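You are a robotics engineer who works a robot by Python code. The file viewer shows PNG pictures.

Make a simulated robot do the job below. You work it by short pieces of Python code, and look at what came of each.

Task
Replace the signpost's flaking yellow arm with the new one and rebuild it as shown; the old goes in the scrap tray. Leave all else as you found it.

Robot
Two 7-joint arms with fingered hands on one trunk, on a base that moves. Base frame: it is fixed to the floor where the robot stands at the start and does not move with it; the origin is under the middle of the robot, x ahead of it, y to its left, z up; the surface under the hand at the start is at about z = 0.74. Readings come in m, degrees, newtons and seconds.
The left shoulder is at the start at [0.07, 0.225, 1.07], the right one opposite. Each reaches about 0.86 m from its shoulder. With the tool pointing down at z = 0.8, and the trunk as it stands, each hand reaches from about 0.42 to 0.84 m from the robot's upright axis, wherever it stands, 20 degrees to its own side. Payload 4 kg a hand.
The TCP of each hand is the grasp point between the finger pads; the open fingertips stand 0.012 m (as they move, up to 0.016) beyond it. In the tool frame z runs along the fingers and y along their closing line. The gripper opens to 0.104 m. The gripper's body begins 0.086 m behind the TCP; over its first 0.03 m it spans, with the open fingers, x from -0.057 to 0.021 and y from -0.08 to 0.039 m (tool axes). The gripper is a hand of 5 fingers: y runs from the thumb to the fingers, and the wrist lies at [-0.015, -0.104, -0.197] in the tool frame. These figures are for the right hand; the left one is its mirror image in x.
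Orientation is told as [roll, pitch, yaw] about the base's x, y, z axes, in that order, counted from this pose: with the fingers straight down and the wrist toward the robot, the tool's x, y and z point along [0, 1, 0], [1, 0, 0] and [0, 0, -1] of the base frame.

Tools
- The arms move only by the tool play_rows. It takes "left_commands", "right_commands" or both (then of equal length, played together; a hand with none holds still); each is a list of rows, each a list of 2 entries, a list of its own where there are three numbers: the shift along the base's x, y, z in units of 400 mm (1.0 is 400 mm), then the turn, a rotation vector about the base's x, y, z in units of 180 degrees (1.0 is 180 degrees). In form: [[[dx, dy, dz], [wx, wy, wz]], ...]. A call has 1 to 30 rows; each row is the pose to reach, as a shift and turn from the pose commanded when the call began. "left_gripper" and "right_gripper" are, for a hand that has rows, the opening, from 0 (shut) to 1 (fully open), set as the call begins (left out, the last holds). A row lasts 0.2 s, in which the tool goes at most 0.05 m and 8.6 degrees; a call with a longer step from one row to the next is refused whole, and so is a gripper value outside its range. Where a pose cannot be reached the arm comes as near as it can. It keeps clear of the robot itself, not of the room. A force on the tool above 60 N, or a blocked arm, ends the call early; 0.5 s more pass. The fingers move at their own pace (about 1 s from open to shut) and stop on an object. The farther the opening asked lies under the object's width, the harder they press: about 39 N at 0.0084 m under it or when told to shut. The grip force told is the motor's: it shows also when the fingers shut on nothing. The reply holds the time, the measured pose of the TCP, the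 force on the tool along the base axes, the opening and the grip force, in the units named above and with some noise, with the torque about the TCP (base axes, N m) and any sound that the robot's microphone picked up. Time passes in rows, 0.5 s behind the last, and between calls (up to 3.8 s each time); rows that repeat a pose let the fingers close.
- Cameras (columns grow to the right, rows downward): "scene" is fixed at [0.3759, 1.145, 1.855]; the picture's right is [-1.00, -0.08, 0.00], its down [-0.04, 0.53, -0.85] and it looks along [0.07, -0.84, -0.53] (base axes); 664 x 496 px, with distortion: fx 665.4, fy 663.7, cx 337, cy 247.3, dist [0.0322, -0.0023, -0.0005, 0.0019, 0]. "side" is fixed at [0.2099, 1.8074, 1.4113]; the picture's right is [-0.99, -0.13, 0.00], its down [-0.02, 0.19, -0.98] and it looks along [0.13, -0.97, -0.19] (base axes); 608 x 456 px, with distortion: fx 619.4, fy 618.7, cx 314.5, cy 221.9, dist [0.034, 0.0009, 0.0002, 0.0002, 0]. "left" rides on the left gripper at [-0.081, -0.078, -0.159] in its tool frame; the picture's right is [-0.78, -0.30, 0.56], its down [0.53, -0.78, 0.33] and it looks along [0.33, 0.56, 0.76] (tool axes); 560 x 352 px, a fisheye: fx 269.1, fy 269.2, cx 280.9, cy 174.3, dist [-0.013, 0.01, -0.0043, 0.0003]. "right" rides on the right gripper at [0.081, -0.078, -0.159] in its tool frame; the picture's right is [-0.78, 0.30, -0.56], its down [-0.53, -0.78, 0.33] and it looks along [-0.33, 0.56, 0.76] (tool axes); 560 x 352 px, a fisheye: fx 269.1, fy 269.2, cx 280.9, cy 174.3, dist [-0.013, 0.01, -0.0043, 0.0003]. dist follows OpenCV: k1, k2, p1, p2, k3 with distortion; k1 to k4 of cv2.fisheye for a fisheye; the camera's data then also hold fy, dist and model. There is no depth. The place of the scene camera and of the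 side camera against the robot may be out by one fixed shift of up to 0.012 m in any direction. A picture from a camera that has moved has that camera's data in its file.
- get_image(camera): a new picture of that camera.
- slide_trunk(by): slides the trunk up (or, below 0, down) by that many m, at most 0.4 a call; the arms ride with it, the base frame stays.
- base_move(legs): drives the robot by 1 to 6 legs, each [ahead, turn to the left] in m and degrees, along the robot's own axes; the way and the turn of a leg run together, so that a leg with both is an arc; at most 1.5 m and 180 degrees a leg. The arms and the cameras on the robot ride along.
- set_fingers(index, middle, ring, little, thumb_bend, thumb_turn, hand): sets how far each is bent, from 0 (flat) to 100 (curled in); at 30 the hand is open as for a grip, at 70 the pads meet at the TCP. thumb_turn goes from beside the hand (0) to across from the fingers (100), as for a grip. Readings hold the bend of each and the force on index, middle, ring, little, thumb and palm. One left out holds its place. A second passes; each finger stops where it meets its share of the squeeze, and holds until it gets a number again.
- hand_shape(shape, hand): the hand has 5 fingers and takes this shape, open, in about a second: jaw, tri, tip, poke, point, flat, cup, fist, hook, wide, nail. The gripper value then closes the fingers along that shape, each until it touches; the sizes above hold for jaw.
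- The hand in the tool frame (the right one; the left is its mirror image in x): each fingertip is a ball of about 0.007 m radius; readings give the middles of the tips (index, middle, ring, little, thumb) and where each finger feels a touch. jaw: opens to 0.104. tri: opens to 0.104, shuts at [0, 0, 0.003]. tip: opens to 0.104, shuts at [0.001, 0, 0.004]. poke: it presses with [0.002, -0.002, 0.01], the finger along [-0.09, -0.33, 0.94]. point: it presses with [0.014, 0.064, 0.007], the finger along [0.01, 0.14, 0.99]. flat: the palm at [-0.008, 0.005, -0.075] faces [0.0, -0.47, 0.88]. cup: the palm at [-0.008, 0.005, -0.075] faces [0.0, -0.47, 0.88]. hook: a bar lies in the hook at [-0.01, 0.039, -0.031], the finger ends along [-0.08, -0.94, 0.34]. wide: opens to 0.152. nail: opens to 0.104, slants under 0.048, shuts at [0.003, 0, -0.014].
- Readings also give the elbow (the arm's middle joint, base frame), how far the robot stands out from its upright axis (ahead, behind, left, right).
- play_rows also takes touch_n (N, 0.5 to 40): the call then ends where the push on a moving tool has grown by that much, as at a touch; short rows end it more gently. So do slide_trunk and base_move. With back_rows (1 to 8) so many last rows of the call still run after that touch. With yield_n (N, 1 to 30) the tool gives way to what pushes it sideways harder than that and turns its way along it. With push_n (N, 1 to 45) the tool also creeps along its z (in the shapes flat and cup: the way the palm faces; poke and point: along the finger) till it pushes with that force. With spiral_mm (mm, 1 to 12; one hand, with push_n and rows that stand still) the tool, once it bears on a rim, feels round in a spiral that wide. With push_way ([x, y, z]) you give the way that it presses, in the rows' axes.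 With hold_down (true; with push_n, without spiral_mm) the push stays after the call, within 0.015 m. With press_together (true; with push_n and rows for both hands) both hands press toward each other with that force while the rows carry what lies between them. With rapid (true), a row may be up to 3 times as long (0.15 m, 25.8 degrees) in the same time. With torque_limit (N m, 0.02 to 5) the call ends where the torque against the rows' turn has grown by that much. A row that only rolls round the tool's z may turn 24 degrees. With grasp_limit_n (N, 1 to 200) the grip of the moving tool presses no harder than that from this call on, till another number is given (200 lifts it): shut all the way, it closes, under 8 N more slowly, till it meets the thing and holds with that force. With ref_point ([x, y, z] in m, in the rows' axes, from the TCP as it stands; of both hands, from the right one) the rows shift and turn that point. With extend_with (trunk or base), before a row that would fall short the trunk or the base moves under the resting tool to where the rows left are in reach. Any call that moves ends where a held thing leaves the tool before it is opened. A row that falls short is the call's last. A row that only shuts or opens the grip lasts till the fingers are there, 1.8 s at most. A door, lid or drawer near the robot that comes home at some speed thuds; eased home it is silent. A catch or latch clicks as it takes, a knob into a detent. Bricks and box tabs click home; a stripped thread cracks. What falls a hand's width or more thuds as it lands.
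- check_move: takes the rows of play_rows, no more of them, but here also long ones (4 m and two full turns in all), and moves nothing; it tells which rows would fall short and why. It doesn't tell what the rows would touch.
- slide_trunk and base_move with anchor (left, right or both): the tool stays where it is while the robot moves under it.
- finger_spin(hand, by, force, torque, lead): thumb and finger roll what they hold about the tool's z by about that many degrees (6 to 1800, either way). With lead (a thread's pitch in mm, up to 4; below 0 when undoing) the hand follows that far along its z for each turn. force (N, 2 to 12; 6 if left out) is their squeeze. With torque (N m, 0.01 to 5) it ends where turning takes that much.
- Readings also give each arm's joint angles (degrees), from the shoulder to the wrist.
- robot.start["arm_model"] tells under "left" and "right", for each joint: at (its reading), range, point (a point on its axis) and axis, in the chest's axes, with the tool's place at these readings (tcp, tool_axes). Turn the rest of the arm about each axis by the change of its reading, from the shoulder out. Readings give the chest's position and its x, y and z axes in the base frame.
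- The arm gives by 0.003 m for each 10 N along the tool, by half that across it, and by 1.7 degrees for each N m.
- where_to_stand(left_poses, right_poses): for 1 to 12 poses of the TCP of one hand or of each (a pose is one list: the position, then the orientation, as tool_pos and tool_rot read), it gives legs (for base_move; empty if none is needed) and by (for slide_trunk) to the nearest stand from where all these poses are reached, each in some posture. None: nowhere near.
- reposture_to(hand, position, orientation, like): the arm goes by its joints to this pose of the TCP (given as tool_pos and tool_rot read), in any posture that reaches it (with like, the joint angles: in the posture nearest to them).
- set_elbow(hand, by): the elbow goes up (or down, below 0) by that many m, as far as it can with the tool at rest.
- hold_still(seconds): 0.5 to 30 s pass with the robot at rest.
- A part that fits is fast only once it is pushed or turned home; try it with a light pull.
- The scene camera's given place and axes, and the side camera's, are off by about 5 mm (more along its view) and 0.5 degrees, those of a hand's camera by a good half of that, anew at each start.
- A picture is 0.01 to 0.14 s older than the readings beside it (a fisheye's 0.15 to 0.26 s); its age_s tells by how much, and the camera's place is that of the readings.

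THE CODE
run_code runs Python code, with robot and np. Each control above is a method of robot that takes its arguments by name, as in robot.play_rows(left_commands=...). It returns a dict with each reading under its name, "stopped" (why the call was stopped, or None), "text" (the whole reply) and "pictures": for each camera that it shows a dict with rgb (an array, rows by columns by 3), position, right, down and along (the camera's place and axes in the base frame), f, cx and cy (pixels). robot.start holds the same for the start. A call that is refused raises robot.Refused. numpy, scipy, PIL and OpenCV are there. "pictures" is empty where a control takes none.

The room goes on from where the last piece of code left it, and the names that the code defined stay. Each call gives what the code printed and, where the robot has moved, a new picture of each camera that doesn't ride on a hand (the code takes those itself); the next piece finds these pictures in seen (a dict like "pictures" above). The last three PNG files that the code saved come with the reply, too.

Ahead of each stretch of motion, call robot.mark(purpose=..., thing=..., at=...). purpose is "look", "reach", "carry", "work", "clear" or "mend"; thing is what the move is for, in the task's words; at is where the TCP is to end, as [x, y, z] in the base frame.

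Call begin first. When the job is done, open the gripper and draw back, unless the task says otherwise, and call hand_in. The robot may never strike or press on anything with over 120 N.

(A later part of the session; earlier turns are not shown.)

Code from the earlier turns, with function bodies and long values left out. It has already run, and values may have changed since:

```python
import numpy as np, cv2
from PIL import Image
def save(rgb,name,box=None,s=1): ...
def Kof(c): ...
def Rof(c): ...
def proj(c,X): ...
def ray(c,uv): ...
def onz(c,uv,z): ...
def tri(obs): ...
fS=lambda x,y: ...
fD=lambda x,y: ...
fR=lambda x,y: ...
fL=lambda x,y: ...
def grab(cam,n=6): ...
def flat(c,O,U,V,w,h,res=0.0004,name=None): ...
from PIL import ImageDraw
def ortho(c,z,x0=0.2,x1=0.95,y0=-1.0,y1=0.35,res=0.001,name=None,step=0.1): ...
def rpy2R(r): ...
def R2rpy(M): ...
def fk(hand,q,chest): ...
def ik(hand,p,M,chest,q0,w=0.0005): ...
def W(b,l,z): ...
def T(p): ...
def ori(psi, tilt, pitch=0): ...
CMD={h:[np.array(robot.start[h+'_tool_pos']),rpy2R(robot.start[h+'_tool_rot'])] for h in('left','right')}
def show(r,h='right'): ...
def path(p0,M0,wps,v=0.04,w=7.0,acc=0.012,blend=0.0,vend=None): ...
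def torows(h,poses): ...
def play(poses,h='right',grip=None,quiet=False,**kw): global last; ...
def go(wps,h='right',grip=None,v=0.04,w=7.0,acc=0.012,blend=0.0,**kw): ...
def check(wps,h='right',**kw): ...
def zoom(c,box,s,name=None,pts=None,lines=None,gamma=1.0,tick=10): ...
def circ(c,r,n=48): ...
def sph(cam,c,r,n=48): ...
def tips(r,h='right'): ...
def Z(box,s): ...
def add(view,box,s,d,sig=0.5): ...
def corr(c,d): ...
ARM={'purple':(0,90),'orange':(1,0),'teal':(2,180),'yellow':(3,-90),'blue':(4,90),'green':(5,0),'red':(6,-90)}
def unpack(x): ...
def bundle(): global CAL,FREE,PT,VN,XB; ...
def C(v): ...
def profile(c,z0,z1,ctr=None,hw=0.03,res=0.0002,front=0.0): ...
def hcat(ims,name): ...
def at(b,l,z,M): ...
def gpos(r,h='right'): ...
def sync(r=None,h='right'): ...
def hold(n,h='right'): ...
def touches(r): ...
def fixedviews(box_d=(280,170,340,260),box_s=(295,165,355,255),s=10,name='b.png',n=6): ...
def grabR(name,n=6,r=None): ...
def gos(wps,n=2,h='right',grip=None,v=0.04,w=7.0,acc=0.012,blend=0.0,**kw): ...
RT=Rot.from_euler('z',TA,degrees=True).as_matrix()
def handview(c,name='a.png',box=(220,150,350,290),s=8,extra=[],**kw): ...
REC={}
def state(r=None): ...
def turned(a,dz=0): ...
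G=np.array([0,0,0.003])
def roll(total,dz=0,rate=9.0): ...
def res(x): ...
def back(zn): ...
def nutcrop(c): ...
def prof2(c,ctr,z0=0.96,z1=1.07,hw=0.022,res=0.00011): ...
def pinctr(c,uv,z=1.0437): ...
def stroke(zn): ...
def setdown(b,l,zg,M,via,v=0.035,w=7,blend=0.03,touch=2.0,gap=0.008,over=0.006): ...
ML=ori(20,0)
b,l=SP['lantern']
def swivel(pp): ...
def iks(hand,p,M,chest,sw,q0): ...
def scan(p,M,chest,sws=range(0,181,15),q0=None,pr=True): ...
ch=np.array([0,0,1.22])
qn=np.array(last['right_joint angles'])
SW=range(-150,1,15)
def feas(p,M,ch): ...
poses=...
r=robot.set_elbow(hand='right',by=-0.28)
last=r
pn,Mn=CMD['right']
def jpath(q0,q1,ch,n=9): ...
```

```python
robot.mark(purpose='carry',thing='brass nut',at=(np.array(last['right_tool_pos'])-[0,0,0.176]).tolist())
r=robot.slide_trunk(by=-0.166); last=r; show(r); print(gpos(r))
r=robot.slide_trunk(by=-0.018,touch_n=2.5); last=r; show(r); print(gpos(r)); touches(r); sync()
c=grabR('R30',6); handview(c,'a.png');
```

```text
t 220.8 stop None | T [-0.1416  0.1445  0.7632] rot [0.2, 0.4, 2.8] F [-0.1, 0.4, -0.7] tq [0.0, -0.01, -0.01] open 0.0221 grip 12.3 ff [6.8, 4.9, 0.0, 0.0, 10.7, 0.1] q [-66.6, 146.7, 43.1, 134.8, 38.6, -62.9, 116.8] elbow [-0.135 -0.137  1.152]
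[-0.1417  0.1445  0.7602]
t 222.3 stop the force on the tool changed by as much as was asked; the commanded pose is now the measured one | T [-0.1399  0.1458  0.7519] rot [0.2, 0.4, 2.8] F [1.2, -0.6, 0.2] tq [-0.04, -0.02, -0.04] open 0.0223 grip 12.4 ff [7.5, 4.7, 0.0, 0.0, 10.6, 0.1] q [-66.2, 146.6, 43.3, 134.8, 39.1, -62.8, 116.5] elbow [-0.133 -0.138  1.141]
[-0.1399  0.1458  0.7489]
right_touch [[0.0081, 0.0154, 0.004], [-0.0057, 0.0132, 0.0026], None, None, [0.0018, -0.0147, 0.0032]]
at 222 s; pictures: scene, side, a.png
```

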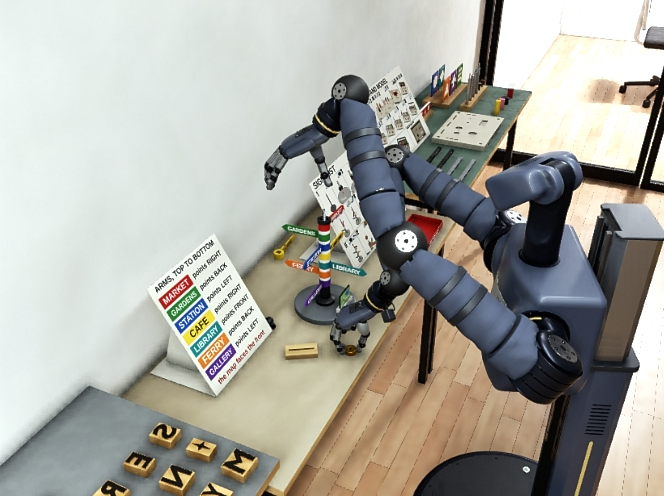

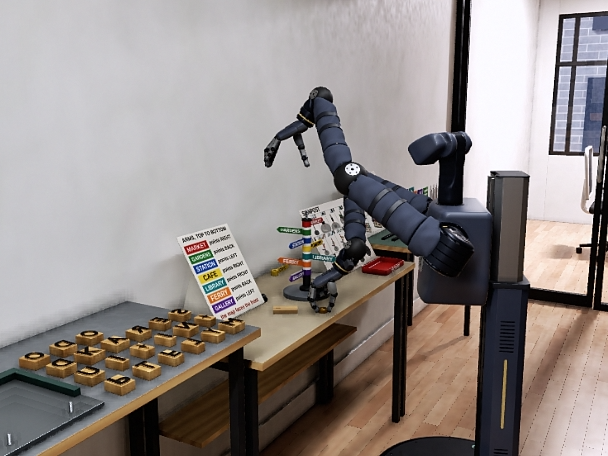

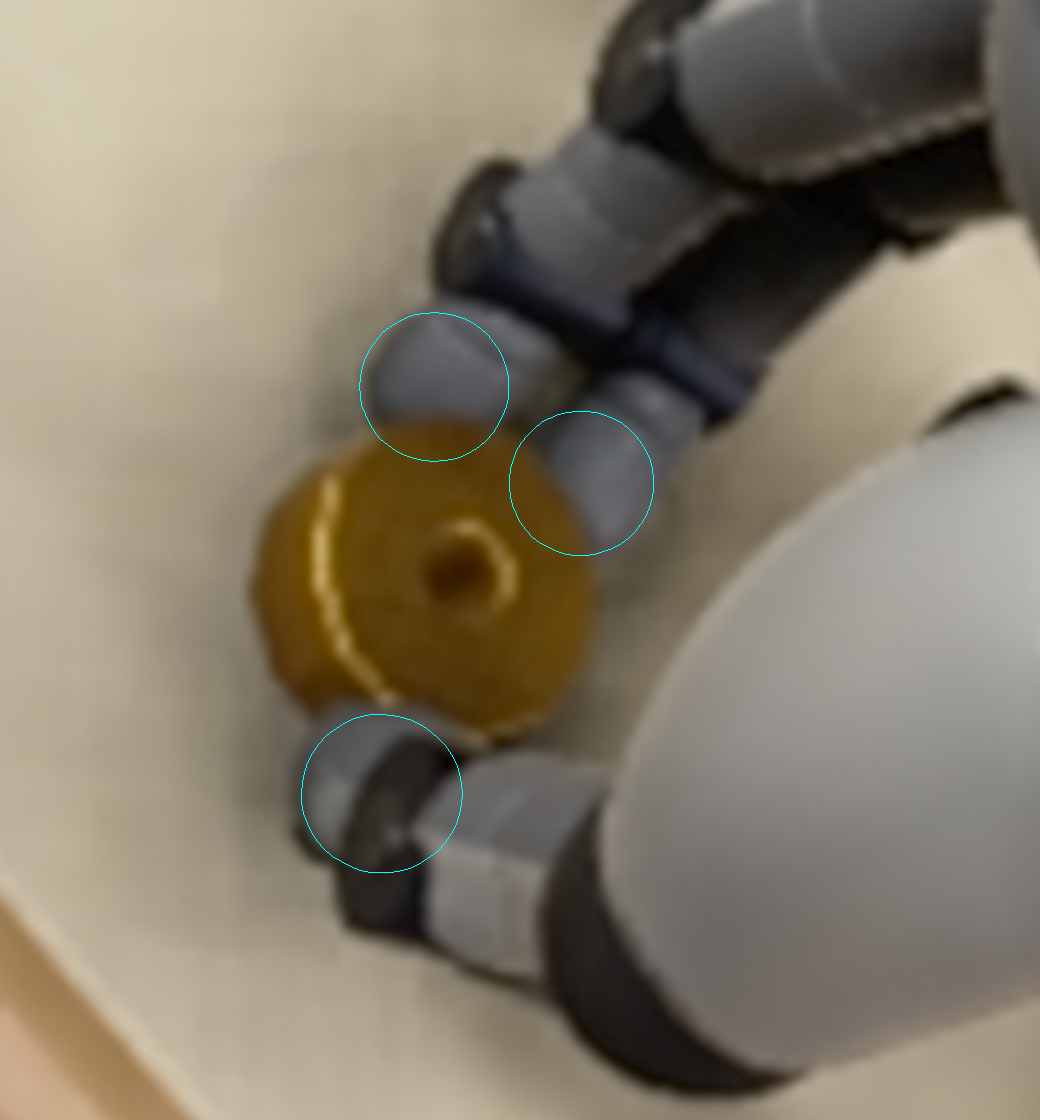

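```python
REC['nut']=state(); REC['nutG']=gpos(last)
robot.mark(purpose='clear',thing='brass nut',at=(np.array(last['right_tool_pos'])+[0,0,0.29]).tolist())
r=play(hold(2),grip=0.42); c=grabR('R31',4)
r=robot.slide_trunk(by=0.29); last=r; show(r); sync(); ch=np.array([0,0,r['chest position'][2]]); print(ch)
c=grabR('R32',6); save(c['rgb'],'a.png',s=2)
qn=np.array(r['right_joint angles'])
def jpath(q0,q1,ch,n=9):
    for s in np.linspace(0,1,n):
        p,M,pp=fk('right',q0+(q1-q0)*s,ch); print(round(s,2),T(p).round(3),'tilt',round(np.degrees(np.arccos(min(1,-M[2,2])))),'yaw',round(R2rpy(M)[2]),'elbow',T(pp[3]).round(2),'wrist',T(pp[5]).round(2))
for z,sw in((1.1,-45),(1.1,-30),(1.13,-60)):
    pt_,Mt=at(0,0,z,ori(0,0)); q1,e=iks('right',pt_,Mt,ch,sw,np.array([20,40,-10,120,40,-90,50.])); print(z,sw,q1.round(),e); jpath(qn,q1,ch)
```

```text
t 224.0 stop None | T [-0.1398  0.1459  0.7519] rot [0.2, 0.4, 2.8] F [0.1, 0.6, 1.2] tq [0.0, -0.03, -0.03] open 0.0452 grip 0.0 ff [0.6, 0.0, 0.0, 0.0, 0.0, 0.0] q [-66.2, 146.6, 43.3, 134.8, 39.1, -62.8, 116.5] elbow [-0.133 -0.138  1.141]
t 228.1 stop None | T [-0.1407  0.1446  1.0406] rot [0.2, 0.4, 2.8] F [-1.1, -0.1, -1.1] tq [0.01, 0.01, -0.02] open 0.0444 grip 0.0 ff [0.0, 0.0, 0.0, 0.0, 0.0, 0.0] q [-66.7, 146.7, 43.2, 134.7, 38.6, -62.9, 116.8] elbow [-0.134 -0.139  1.43 ]
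[0.     0.     1.3305]
1.1 -45 [  28.   43.  -15.  122.   28. -104.   47.] 2.942384100572075e-13
0.0 [-0.142  0.146  1.042] tilt 0 yaw 3 elbow [-0.13 -0.14  1.43] wrist [-0.23  0.09  1.24]
0.12 [-0.042  0.058  1.099] tilt 13 yaw -8 elbow [-0.17 -0.22  1.45] wrist [-0.18  0.04  1.27]
0.25 [ 0.01  -0.038  1.148] tilt 21 yaw -18 elbow [-0.22 -0.29  1.45] wrist [-0.15 -0.02  1.3 ]
0.38 [ 0.025 -0.122  1.171] tilt 24 yaw -29 elbow [-0.26 -0.34  1.41] wrist [-0.14 -0.07  1.32]
0.5 [ 0.019 -0.176  1.164] tilt 21 yaw -37 elbow [-0.3  -0.37  1.35] wrist [-0.13 -0.11  1.32]
0.62 [ 0.009 -0.19   1.137] tilt 16 yaw -41 elbow [-0.31 -0.37  1.28] wrist [-0.13 -0.13  1.3 ]
0.75 [ 0.003 -0.16   1.107] tilt 9 yaw -40 elbow [-0.31 -0.35  1.21] wrist [-0.12 -0.11  1.29]
0.88 [ 0.003 -0.092  1.092] tilt 3 yaw -33 elbow [-0.28 -0.3   1.16] wrist [-0.11 -0.08  1.29]
1.0 [-0.    -0.     1.103] tilt 0 yaw -21 elbow [-0.24 -0.23  1.12] wrist [-0.1  -0.02  1.3 ]
1.1 -30 [  25.   30.   -6.  122.   17. -110.   34.] 4.794784066952908e-10
0.0 [-0.142  0.146  1.042] tilt 0 yaw 3 elbow [-0.13 -0.14  1.43] wrist [-0.23  0.09  1.24]
0.12 [-0.036  0.058  1.106] tilt 14 yaw -7 elbow [-0.17 -0.22  1.45] wrist [-0.18  0.04  1.28]
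0.25 [ 0.018 -0.042  1.159] tilt 23 yaw -17 elbow [-0.22 -0.3   1.44] wrist [-0.15 -0.02  1.31]
0.38 [ 0.032 -0.133  1.183] tilt 27 yaw -28 elbow [-0.27 -0.35  1.39] wrist [-0.14 -0.08  1.32]
0.5 [ 0.024 -0.192  1.174] tilt 25 yaw -37 elbow [-0.31 -0.38  1.32] wrist [-0.13 -0.12  1.32]
0.62 [ 0.011 -0.207  1.142] tilt 19 yaw -41 elbow [-0.32 -0.37  1.24] wrist [-0.13 -0.14  1.3 ]
0.75 [ 0.004 -0.175  1.107] tilt 12 yaw -40 elbow [-0.32 -0.33  1.17] wrist [-0.12 -0.12  1.29]
0.88 [ 0.003 -0.1    1.089] tilt 5 yaw -33 elbow [-0.29 -0.26  1.11] wrist [-0.11 -0.08  1.28]
1.0 [-0.    -0.     1.103] tilt 0 yaw -21 elbow [-0.25 -0.18  1.08] wrist [-0.1  -0.02  1.3 ]
1.13 -60 [  41.   56.  -30.  122.   41. -100.   59.] 8.769415285456823e-10
0.0 [-0.142  0.146  1.042] tilt 0 yaw 3 elbow [-0.13 -0.14  1.43] wrist [-0.23  0.09  1.24]
0.12 [-0.044  0.055  1.099] tilt 13 yaw -9 elbow [-0.17 -0.21  1.46] wrist [-0.18  0.04  1.28]
0.25 [ 0.006 -0.04   1.149] tilt 20 yaw -20 elbow [-0.22 -0.28  1.47] wrist [-0.15 -0.02  1.31]
0.38 [ 0.019 -0.121  1.174] tilt 22 yaw -31 elbow [-0.26 -0.33  1.44] wrist [-0.14 -0.07  1.33]
0.5 [ 0.013 -0.171  1.171] tilt 19 yaw -39 elbow [-0.3  -0.36  1.39] wrist [-0.13 -0.11  1.33]
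0.62 [ 0.005 -0.18   1.149] tilt 13 yaw -43 elbow [-0.31 -0.37  1.33] wrist [-0.13 -0.12  1.32]
0.75 [ 0.001 -0.148  1.126] tilt 7 yaw -41 elbow [-0.29 -0.36  1.27] wrist [-0.12 -0.11  1.31]
0.88 [ 0.002 -0.083  1.118] tilt 2 yaw -33 elbow [-0.26 -0.33  1.22] wrist [-0.11 -0.07  1.31]
1.0 [-0.    -0.     1.133] tilt 0 yaw -21 elbow [-0.22 -0.27  1.2 ] wrist [-0.1  -0.02  1.33]
at 228 s; pictures: scene, side, a.png
```

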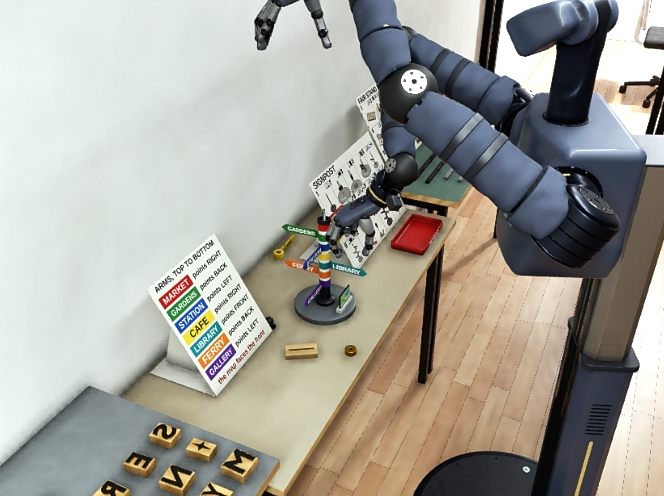

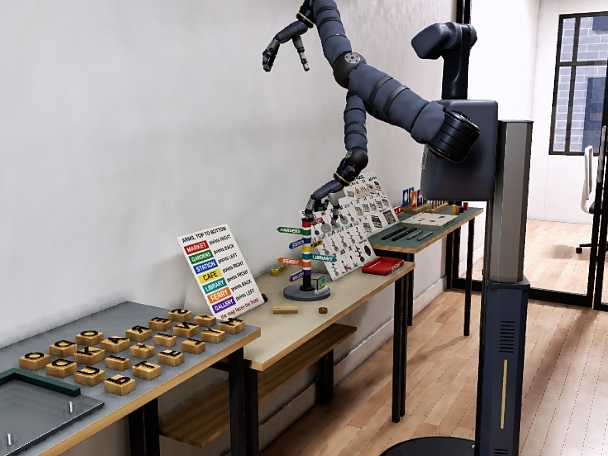

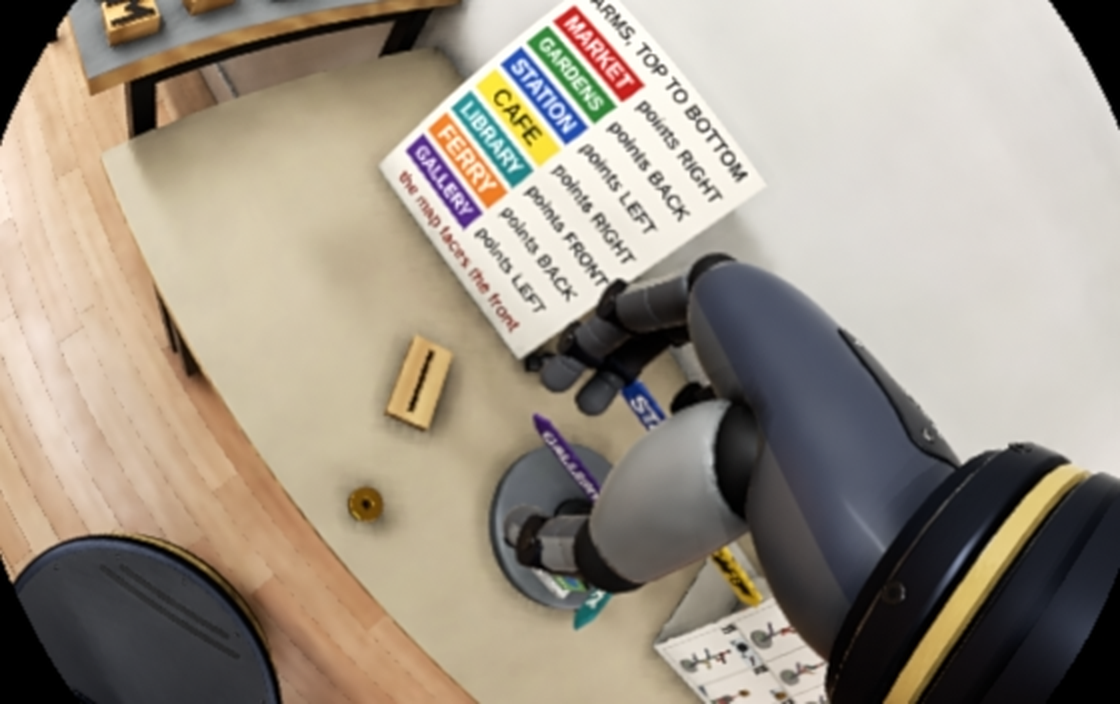

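```python
M0_=ori(0,0); pt_,Mt=at(0,-0.042,1.085,M0_)
q1,e=iks('right',pt_,Mt,ch,-40,np.array([20,40,-10,120,40,-90,50.])); print(q1.round()); jpath(qn,q1,ch,11)
robot.mark(purpose='reach',thing='red MARKET arm',at=at(0,-0.042,0.996,M0_)[0].tolist())
r=robot.reposture_to(hand='right',position=pt_.tolist(),orientation=R2rpy(Mt).tolist(),like=q1.tolist()); last=r; show(r); sync()
r=play(hold(1)); c=grabR('R33',8)
def armtip(a,z,ln=0.122,ctr=(0,0)): return W(ctr[0]+ln*np.cos(np.radians(a)),ctr[1]+ln*np.sin(np.radians(a)),z)
ZA=dict(purple=.8242,orange=.8527,teal=.8812,yellow=.9097,blue=.9382,green=.9667,red=.9952)
AA={k:v[1] for k,v in ARM.items()}
zoom(c,(110,110,350,330),5,'a.png',pts=[armtip(AA[k],ZA[k]) for k in ZA]+[W(0,0,1.0437)]);
```

```text
[  18.   41.   -3.  123.   26. -102.   38.]
0.0 [-0.142  0.146  1.042] tilt 0 yaw 3 elbow [-0.13 -0.14  1.43] wrist [-0.23  0.09  1.24]
0.1 [-0.061  0.083  1.087] tilt 10 yaw -4 elbow [-0.16 -0.2   1.45] wrist [-0.19  0.05  1.27]
0.2 [-0.009  0.011  1.129] tilt 18 yaw -12 elbow [-0.2  -0.26  1.45] wrist [-0.16  0.01  1.29]
0.3 [ 0.018 -0.06   1.16 ] tilt 22 yaw -19 elbow [-0.23 -0.31  1.43] wrist [-0.14 -0.04  1.31]
0.4 [ 0.026 -0.123  1.174] tilt 24 yaw -26 elbow [-0.27 -0.35  1.4 ] wrist [-0.14 -0.08  1.32]
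0.5 [ 0.022 -0.169  1.17 ] tilt 23 yaw -32 elbow [-0.3  -0.37  1.35] wrist [-0.13 -0.11  1.32]
0.6 [ 0.014 -0.192  1.152] tilt 19 yaw -36 elbow [-0.32 -0.38  1.29] wrist [-0.13 -0.13  1.31]
0.7 [ 0.006 -0.189  1.126] tilt 14 yaw -37 elbow [-0.32 -0.37  1.23] wrist [-0.13 -0.13  1.3 ]
0.8 [ 0.002 -0.16   1.102] tilt 9 yaw -35 elbow [-0.32 -0.34  1.18] wrist [-0.12 -0.12  1.29]
0.9 [ 0.001 -0.11   1.087] tilt 4 yaw -30 elbow [-0.3  -0.3   1.13] wrist [-0.11 -0.1   1.28]
1.0 [-0.    -0.042  1.088] tilt 0 yaw -21 elbow [-0.27 -0.24  1.1 ] wrist [-0.1  -0.06  1.29]
t 231.9 stop None | T [ 0.0003 -0.0422  1.0883] rot [0.2, 0.1, -21.1] F [0.1, -0.6, -0.2] tq [-0.03, 0.02, 0.01] open 0.0444 grip 0.0 ff [0.0, 0.1, 0.1, 0.1, 0.0, 0.0] q [19.9, 48.5, -8.4, 122.8, 31.7, -98.2, 45.4] elbow [-0.266 -0.268  1.13 ]
t 232.1 stop None | T [ 0.0004 -0.0421  1.0885] rot [0.3, 0.1, -21.1] F [-0.2, -0.3, 0.8] tq [-0.03, 0.02, 0.01] open 0.0444 grip 0.0 ff [0.1, 0.0, 0.1, 0.1, 0.0, 0.0] q [19.8, 48.5, -8.4, 122.8, 31.7, -98.2, 45.5] elbow [-0.268 -0.268  1.129]
at 232 s; pictures: scene, side, a.png
```

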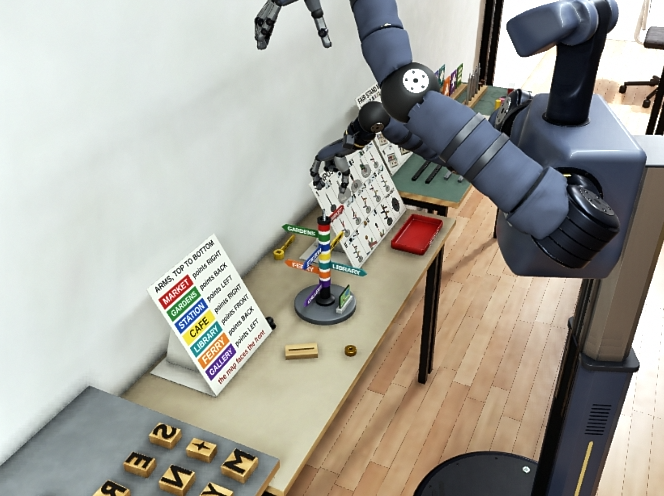

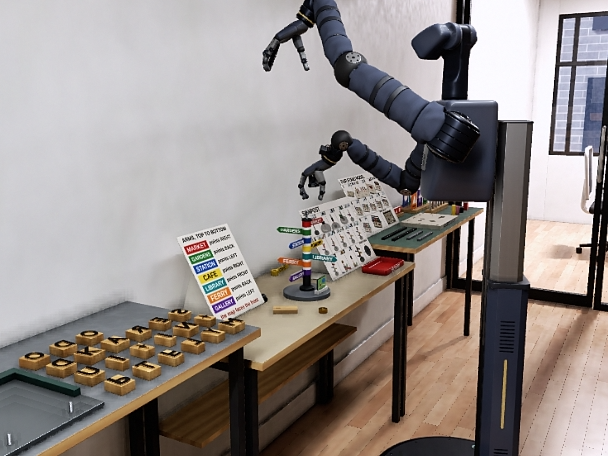

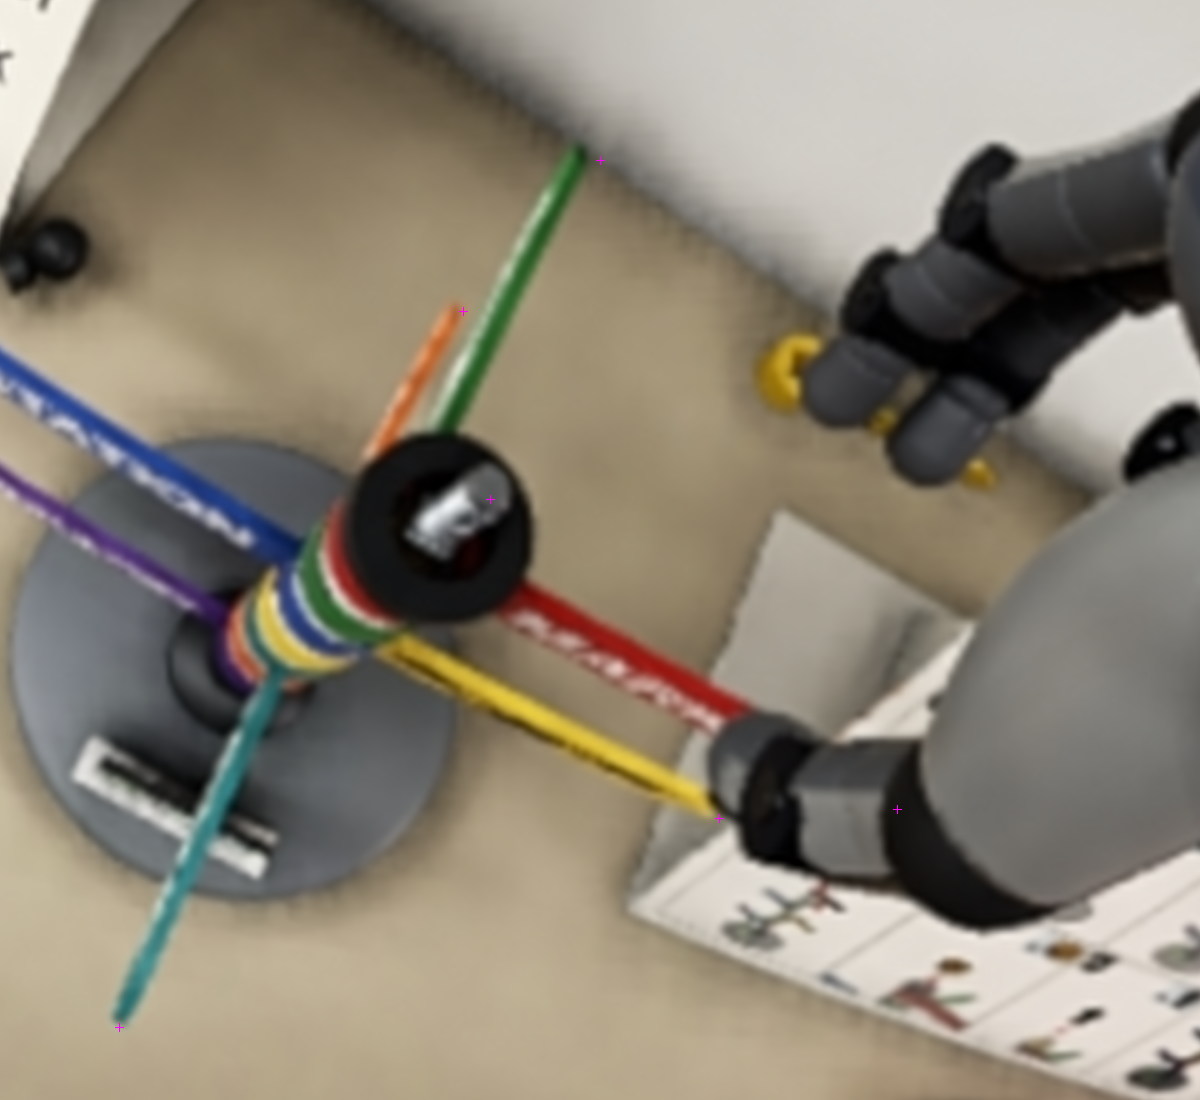

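```python
def topview(c,ctr,z,hw=0.06,res=0.00015,name=None,step=0.01,hb=None,gamma=.7):
    hb=hb or hw
    im=flat(c,W(ctr[0]+hb,ctr[1]+hw,z),RT@[0,-1,0],RT@[-1,0,0],2*hw,2*hb,res); I=Image.fromarray(((im/255.)**gamma*255).astype(np.uint8)); d=ImageDraw.Draw(I)
    for bb in np.arange(np.ceil((ctr[0]-hb)/step)*step,ctr[0]+hb,step):
        y=(ctr[0]+hb-bb)/res; d.text((2,y-5),'%.3f'%bb,fill=(255,0,0))
        for ll in np.arange(np.ceil((ctr[1]-hw)/step)*step,ctr[1]+hw,step):
            x=(ctr[1]+hw-ll)/res; d.line([(x-3,y),(x+3,y)],fill=(0,255,255)); d.line([(x,y-3),(x,y+3)],fill=(0,255,255))
    for ll in np.arange(np.ceil((ctr[1]-hw)/step)*step,ctr[1]+hw,step): d.text(((ctr[1]+hw-ll)/res-12,2),'%.2f'%ll,fill=(255,0,0))
    if name: I.save(name)
    return I
f=Z((110,110),5); c=C('R33')
pin=onz(c,f(488,487),1.0437); print(pin); O=np.array([0.5116,-0.3143,0])
for k,p in dict(green=(583,146),orange=(457,303),teal=(118,1024)).items():
    t=T(onz(c,f(*p),ZA[k])); print(k,t,np.degrees(np.arctan2(t[1],t[0])))
topview(c,(0,-0.04),1.005,hw=0.07,hb=0.03,res=0.00012,name='a.png')
r=gos([at(0.0005,-0.042,0.996,M0_)],v=0.025,acc=0.01,grip=0.28,n=2); print(gpos(r),r['right_fingertips'])
c=grabR('R34',8); handview(c,'b.png',box=(170,140,350,290),s=6,pts=[W(0,0,1.0437)],extra=[np.array([W(s,-x,z) for x in np.linspace(.015,.11,10)]) for s,z in((.002,1.005),(-.002,1.005),(-.002,.985))]);
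```

```text
[ 0.5117 -0.3143  1.0437]
green [0.1212 0.0047 0.9667] 2.2313328411958104
orange [0.1218 0.002  0.8527] 0.9176632617415263
teal [-0.1228 -0.0004  0.8812] -179.83032499349912
t 233.8 stop None | T [ 0.0001 -0.0422  0.9973] rot [-0.2, -0.1, -21.0] F [0.0, 0.4, 0.2] tq [-0.04, 0.01, 0.01] open 0.0289 grip 0.0 ff [0.0, 0.0, 0.0, 0.1, 0.0, 0.0] q [9.4, 45.7, -11.5, 117.7, 22.5, -84.8, 46.3] elbow [-0.307 -0.271  1.101]
[ 0.0001 -0.0422  0.9943] [[0.0095, 0.0212, 0.0032], [-0.0091, 0.0216, 0.0042], [-0.0252, -0.0066, -0.0564], [-0.0361, -0.0075, -0.0618], [-0.0004, -0.0235, 0.0032]]
at 234 s; pictures: scene, side, a.png, b.png
```

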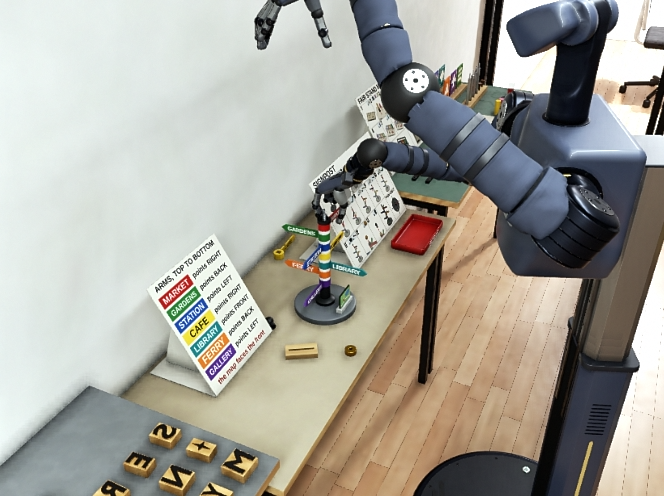

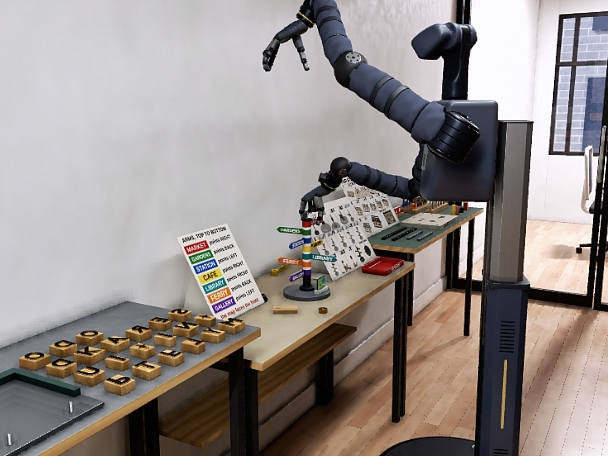

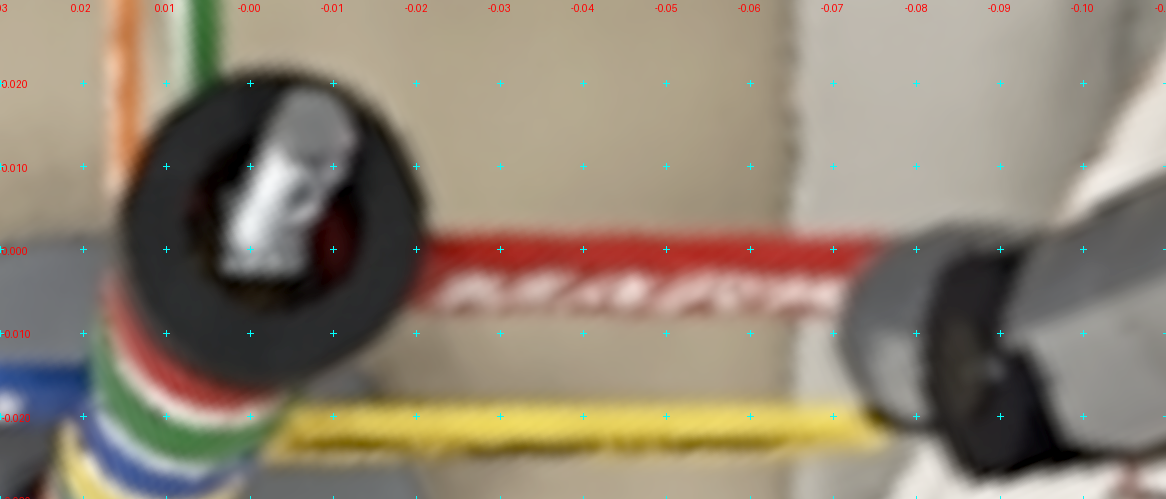

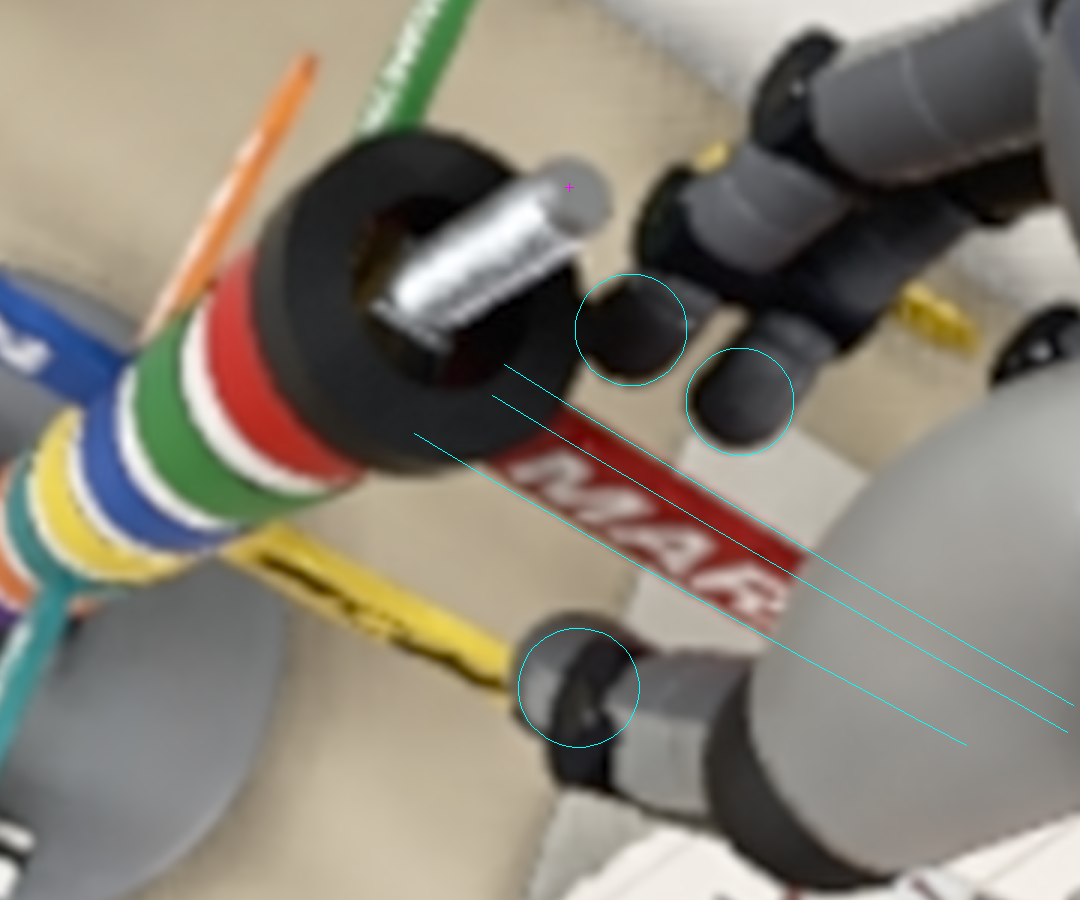

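```python
sync()
r=play([at(0.0003,-0.042,0.9958,M0_)]*6,grip=0.0,grasp_limit_n=15); touches(r); print(gpos(r),r['right_fingertips'],r.get('right_mean force'))
REC['red_post']=state()
c=grabR('R35',6); handview(c,'a.png',box=(170,140,350,290),s=6,pts=[W(0,0,1.0437)])
robot.mark(purpose='carry',thing='red MARKET arm with the collar',at=at(-0.12,0.45,0.752,ori(30,0))[0].tolist())
p0,M0=CMD['right']
r=gos([(p0+[0,0,0.012],M0)],v=0.003,acc=0.003,touch_n=5,n=1); print(gpos(r)); touches(r)
c=grabR('R36',6); handview(c,'b.png',box=(170,140,350,290),s=6,pts=[W(0,0,1.0437)]);
```

```text
t 235.5 stop None | T [ 0.0013 -0.0419  0.9988] rot [-0.2, -0.2, -21.0] F [0.6, 0.6, 0.1] tq [0.0, -0.05, -0.04] open 0.001 grip 14.9 ff [8.0, 4.7, 0.0, 0.0, 12.2, 0.0] q [9.6, 45.8, -11.4, 117.8, 22.7, -85.0, 46.3] elbow [-0.304 -0.275  1.103]
right_touch [[0.0089, 0.0004, 0.0043], [-0.0088, 0.0008, 0.0027], None, None, [0.0009, -0.0039, 0.0028]]
[ 0.0013 -0.0419  0.9958] [[0.0093, 0.0049, 0.0036], [-0.0088, 0.0045, 0.0026], [-0.0257, -0.0072, -0.0586], [-0.0359, -0.0086, -0.0642], [-0.0007, -0.0092, 0.0023]] [0.26, -0.06, 0.06]
t 236.9 stop stopped in row 4 (right hand): the force on the tool changed by as much as was asked; the commanded pose now lies on the row's line, as far along as the tool got | T [ 0.0005 -0.0417  1.002 ] rot [-0.2, -0.2, -21.0] F [1.4, 1.6, -1.2] tq [-0.07, -0.02, 0.0] open 0.0 grip 14.7 ff [7.3, 6.4, 0.1, 0.0, 12.8, 0.0] q [10.0, 45.9, -11.2, 118.0, 23.0, -85.6, 46.1] elbow [-0.307 -0.271  1.102]
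[ 0.0005 -0.0417  0.999 ]
right_touch [[0.0085, 0.0001, 0.0052], [-0.0092, 0.0002, 0.0025], None, None, [0.0001, -0.004, 0.0031]]
at 237 s; pictures: scene, side, a.png, b.png
```

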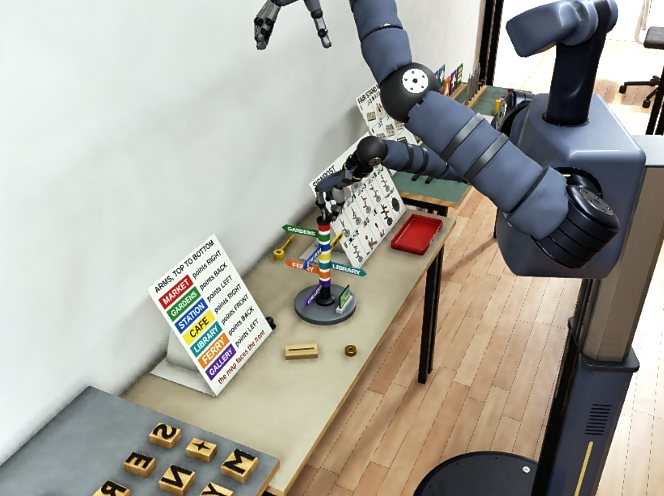

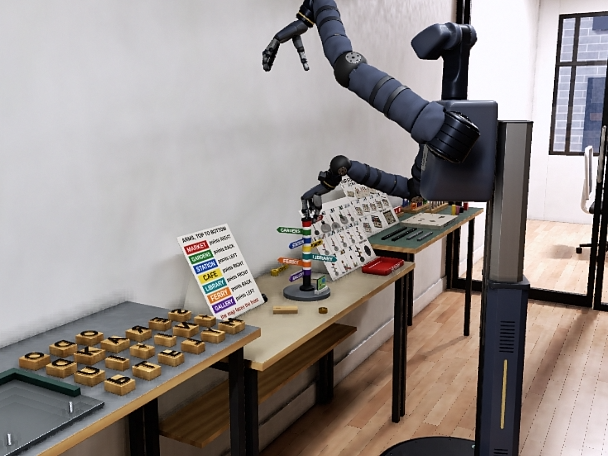

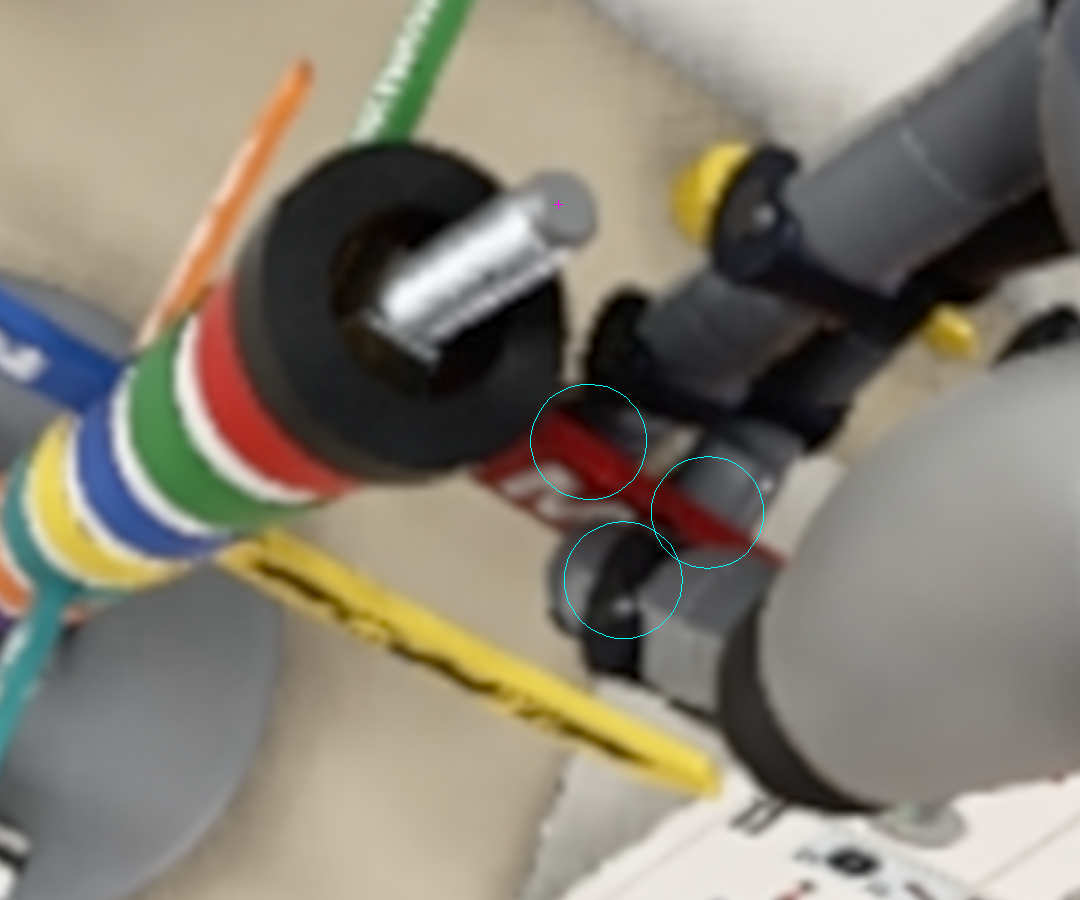

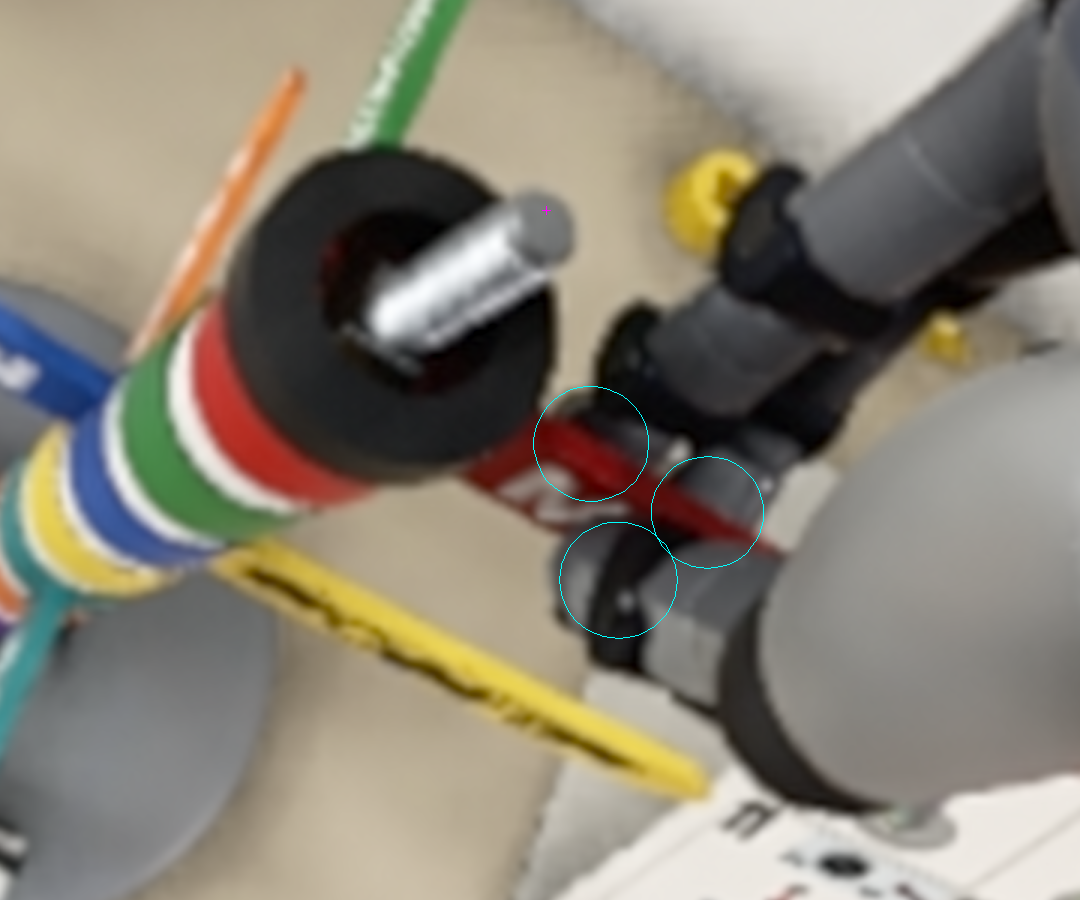

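```python
p0,M0=CMD['right']; g0=p0+M0@G
Mx=ori(0,2.5)
print((Mx@[1,0,0]))
r=gos([(g0+[0.0008,0.0008,0.0015]-Mx@G,Mx),(g0+[0.0008,0.0008,0.012]-Mx@G,Mx)],v=0.003,acc=0.003,w=1.5,touch_n=5,n=1); print(gpos(r)); touches(r)
c=grabR('R37',6); handview(c,'b.png',box=(170,140,350,290),s=6,pts=[W(0,0,1.0437)]);
```

```text
[0.358  0.9327 0.0436]
t 239.1 stop None | T [ 0.0005 -0.0404  1.017 ] rot [2.5, 0.2, -21.2] F [1.3, -1.3, -1.1] tq [-0.03, -0.02, -0.05] open 0.0 grip 15.2 ff [8.6, 5.7, 0.0, 0.0, 13.2, 0.0] q [9.6, 46.4, -8.5, 119.0, 26.5, -85.5, 46.2] elbow [-0.305 -0.276  1.107]
[ 0.0005 -0.0403  1.014 ]
right_touch [[0.0083, 0.0008, 0.0046], [-0.0088, -0.0001, 0.0032], None, None, [-0.0004, -0.0038, 0.0028]]
at 239 s; pictures: scene, side, b.png
```

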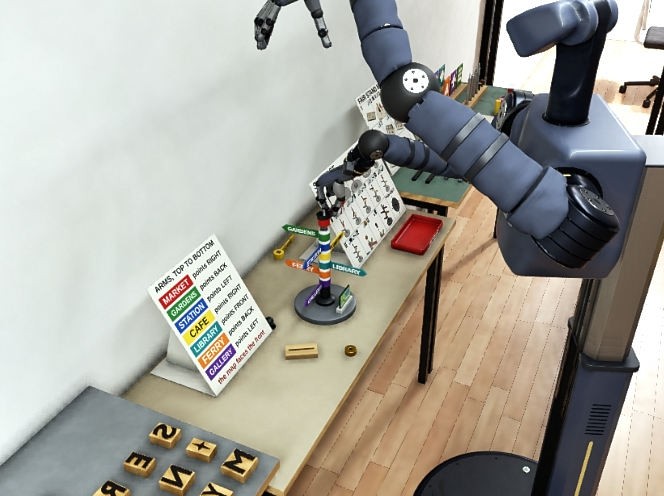

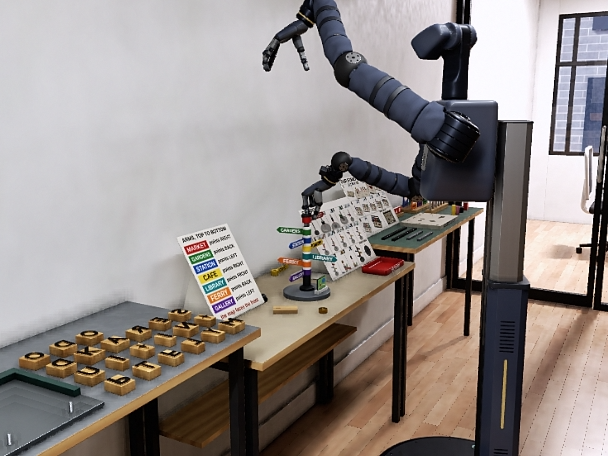

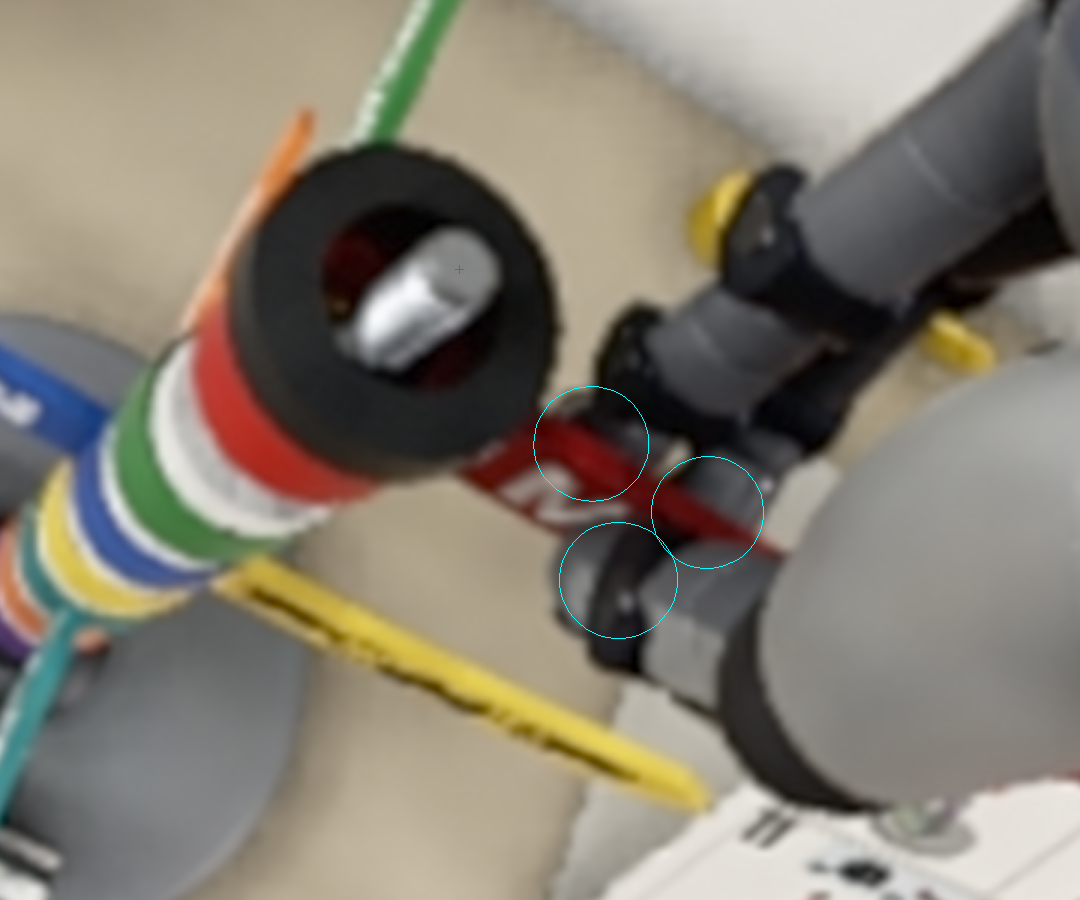

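```python
def ok(wps,h='right',**kw):
    ps=path(*CMD[h],wps,**kw); ps=ps[::max(1,int(np.ceil(len(ps)/29)))]+[ps[-1]]
    t=robot.check_move(**{h+'_commands':torows(h,ps)})['text']
    if not t.startswith('every row'): print(t)
    return t.startswith('every row')
Mx=ori(0,2.0)
g=gpos(last)
via=[(*at(g[0],g[1],1.045,Mx),0.006),(*at(g[0],g[1],1.072,Mx),0.012),at(-0.13,-0.19,1.04,Mx),at(-0.15,-0.207,0.95,Mx)]
assert ok(via+[at(-0.15,-0.207,0.75,Mx)],blend=0.012)
robot.mark(purpose='carry',thing='red MARKET arm with the collar',at=at(-0.15,-0.207,0.752,Mx)[0].tolist())
r=gos(via[:2],acc=0.005,n=1); print(gpos(r))
c=grabR('R38',6); handview(c,'a.png',box=(170,140,350,290),s=6,pts=[W(0,0,1.0437)]);
```

```text
t 241.5 stop None | T [ 0.0016 -0.041   1.0768] rot [2.1, 0.1, -21.1] F [-0.8, 0.2, 0.6] tq [0.04, 0.04, 0.0] open 0.0 grip 14.7 ff [0.0, 0.1, 0.0, 0.0, 0.0, 0.0] q [17.3, 48.1, -7.2, 122.2, 31.8, -95.0, 45.7] elbow [-0.278 -0.272  1.124]
[ 0.0016 -0.0409  1.0738]
at 242 s; pictures: scene, side, a.png
```

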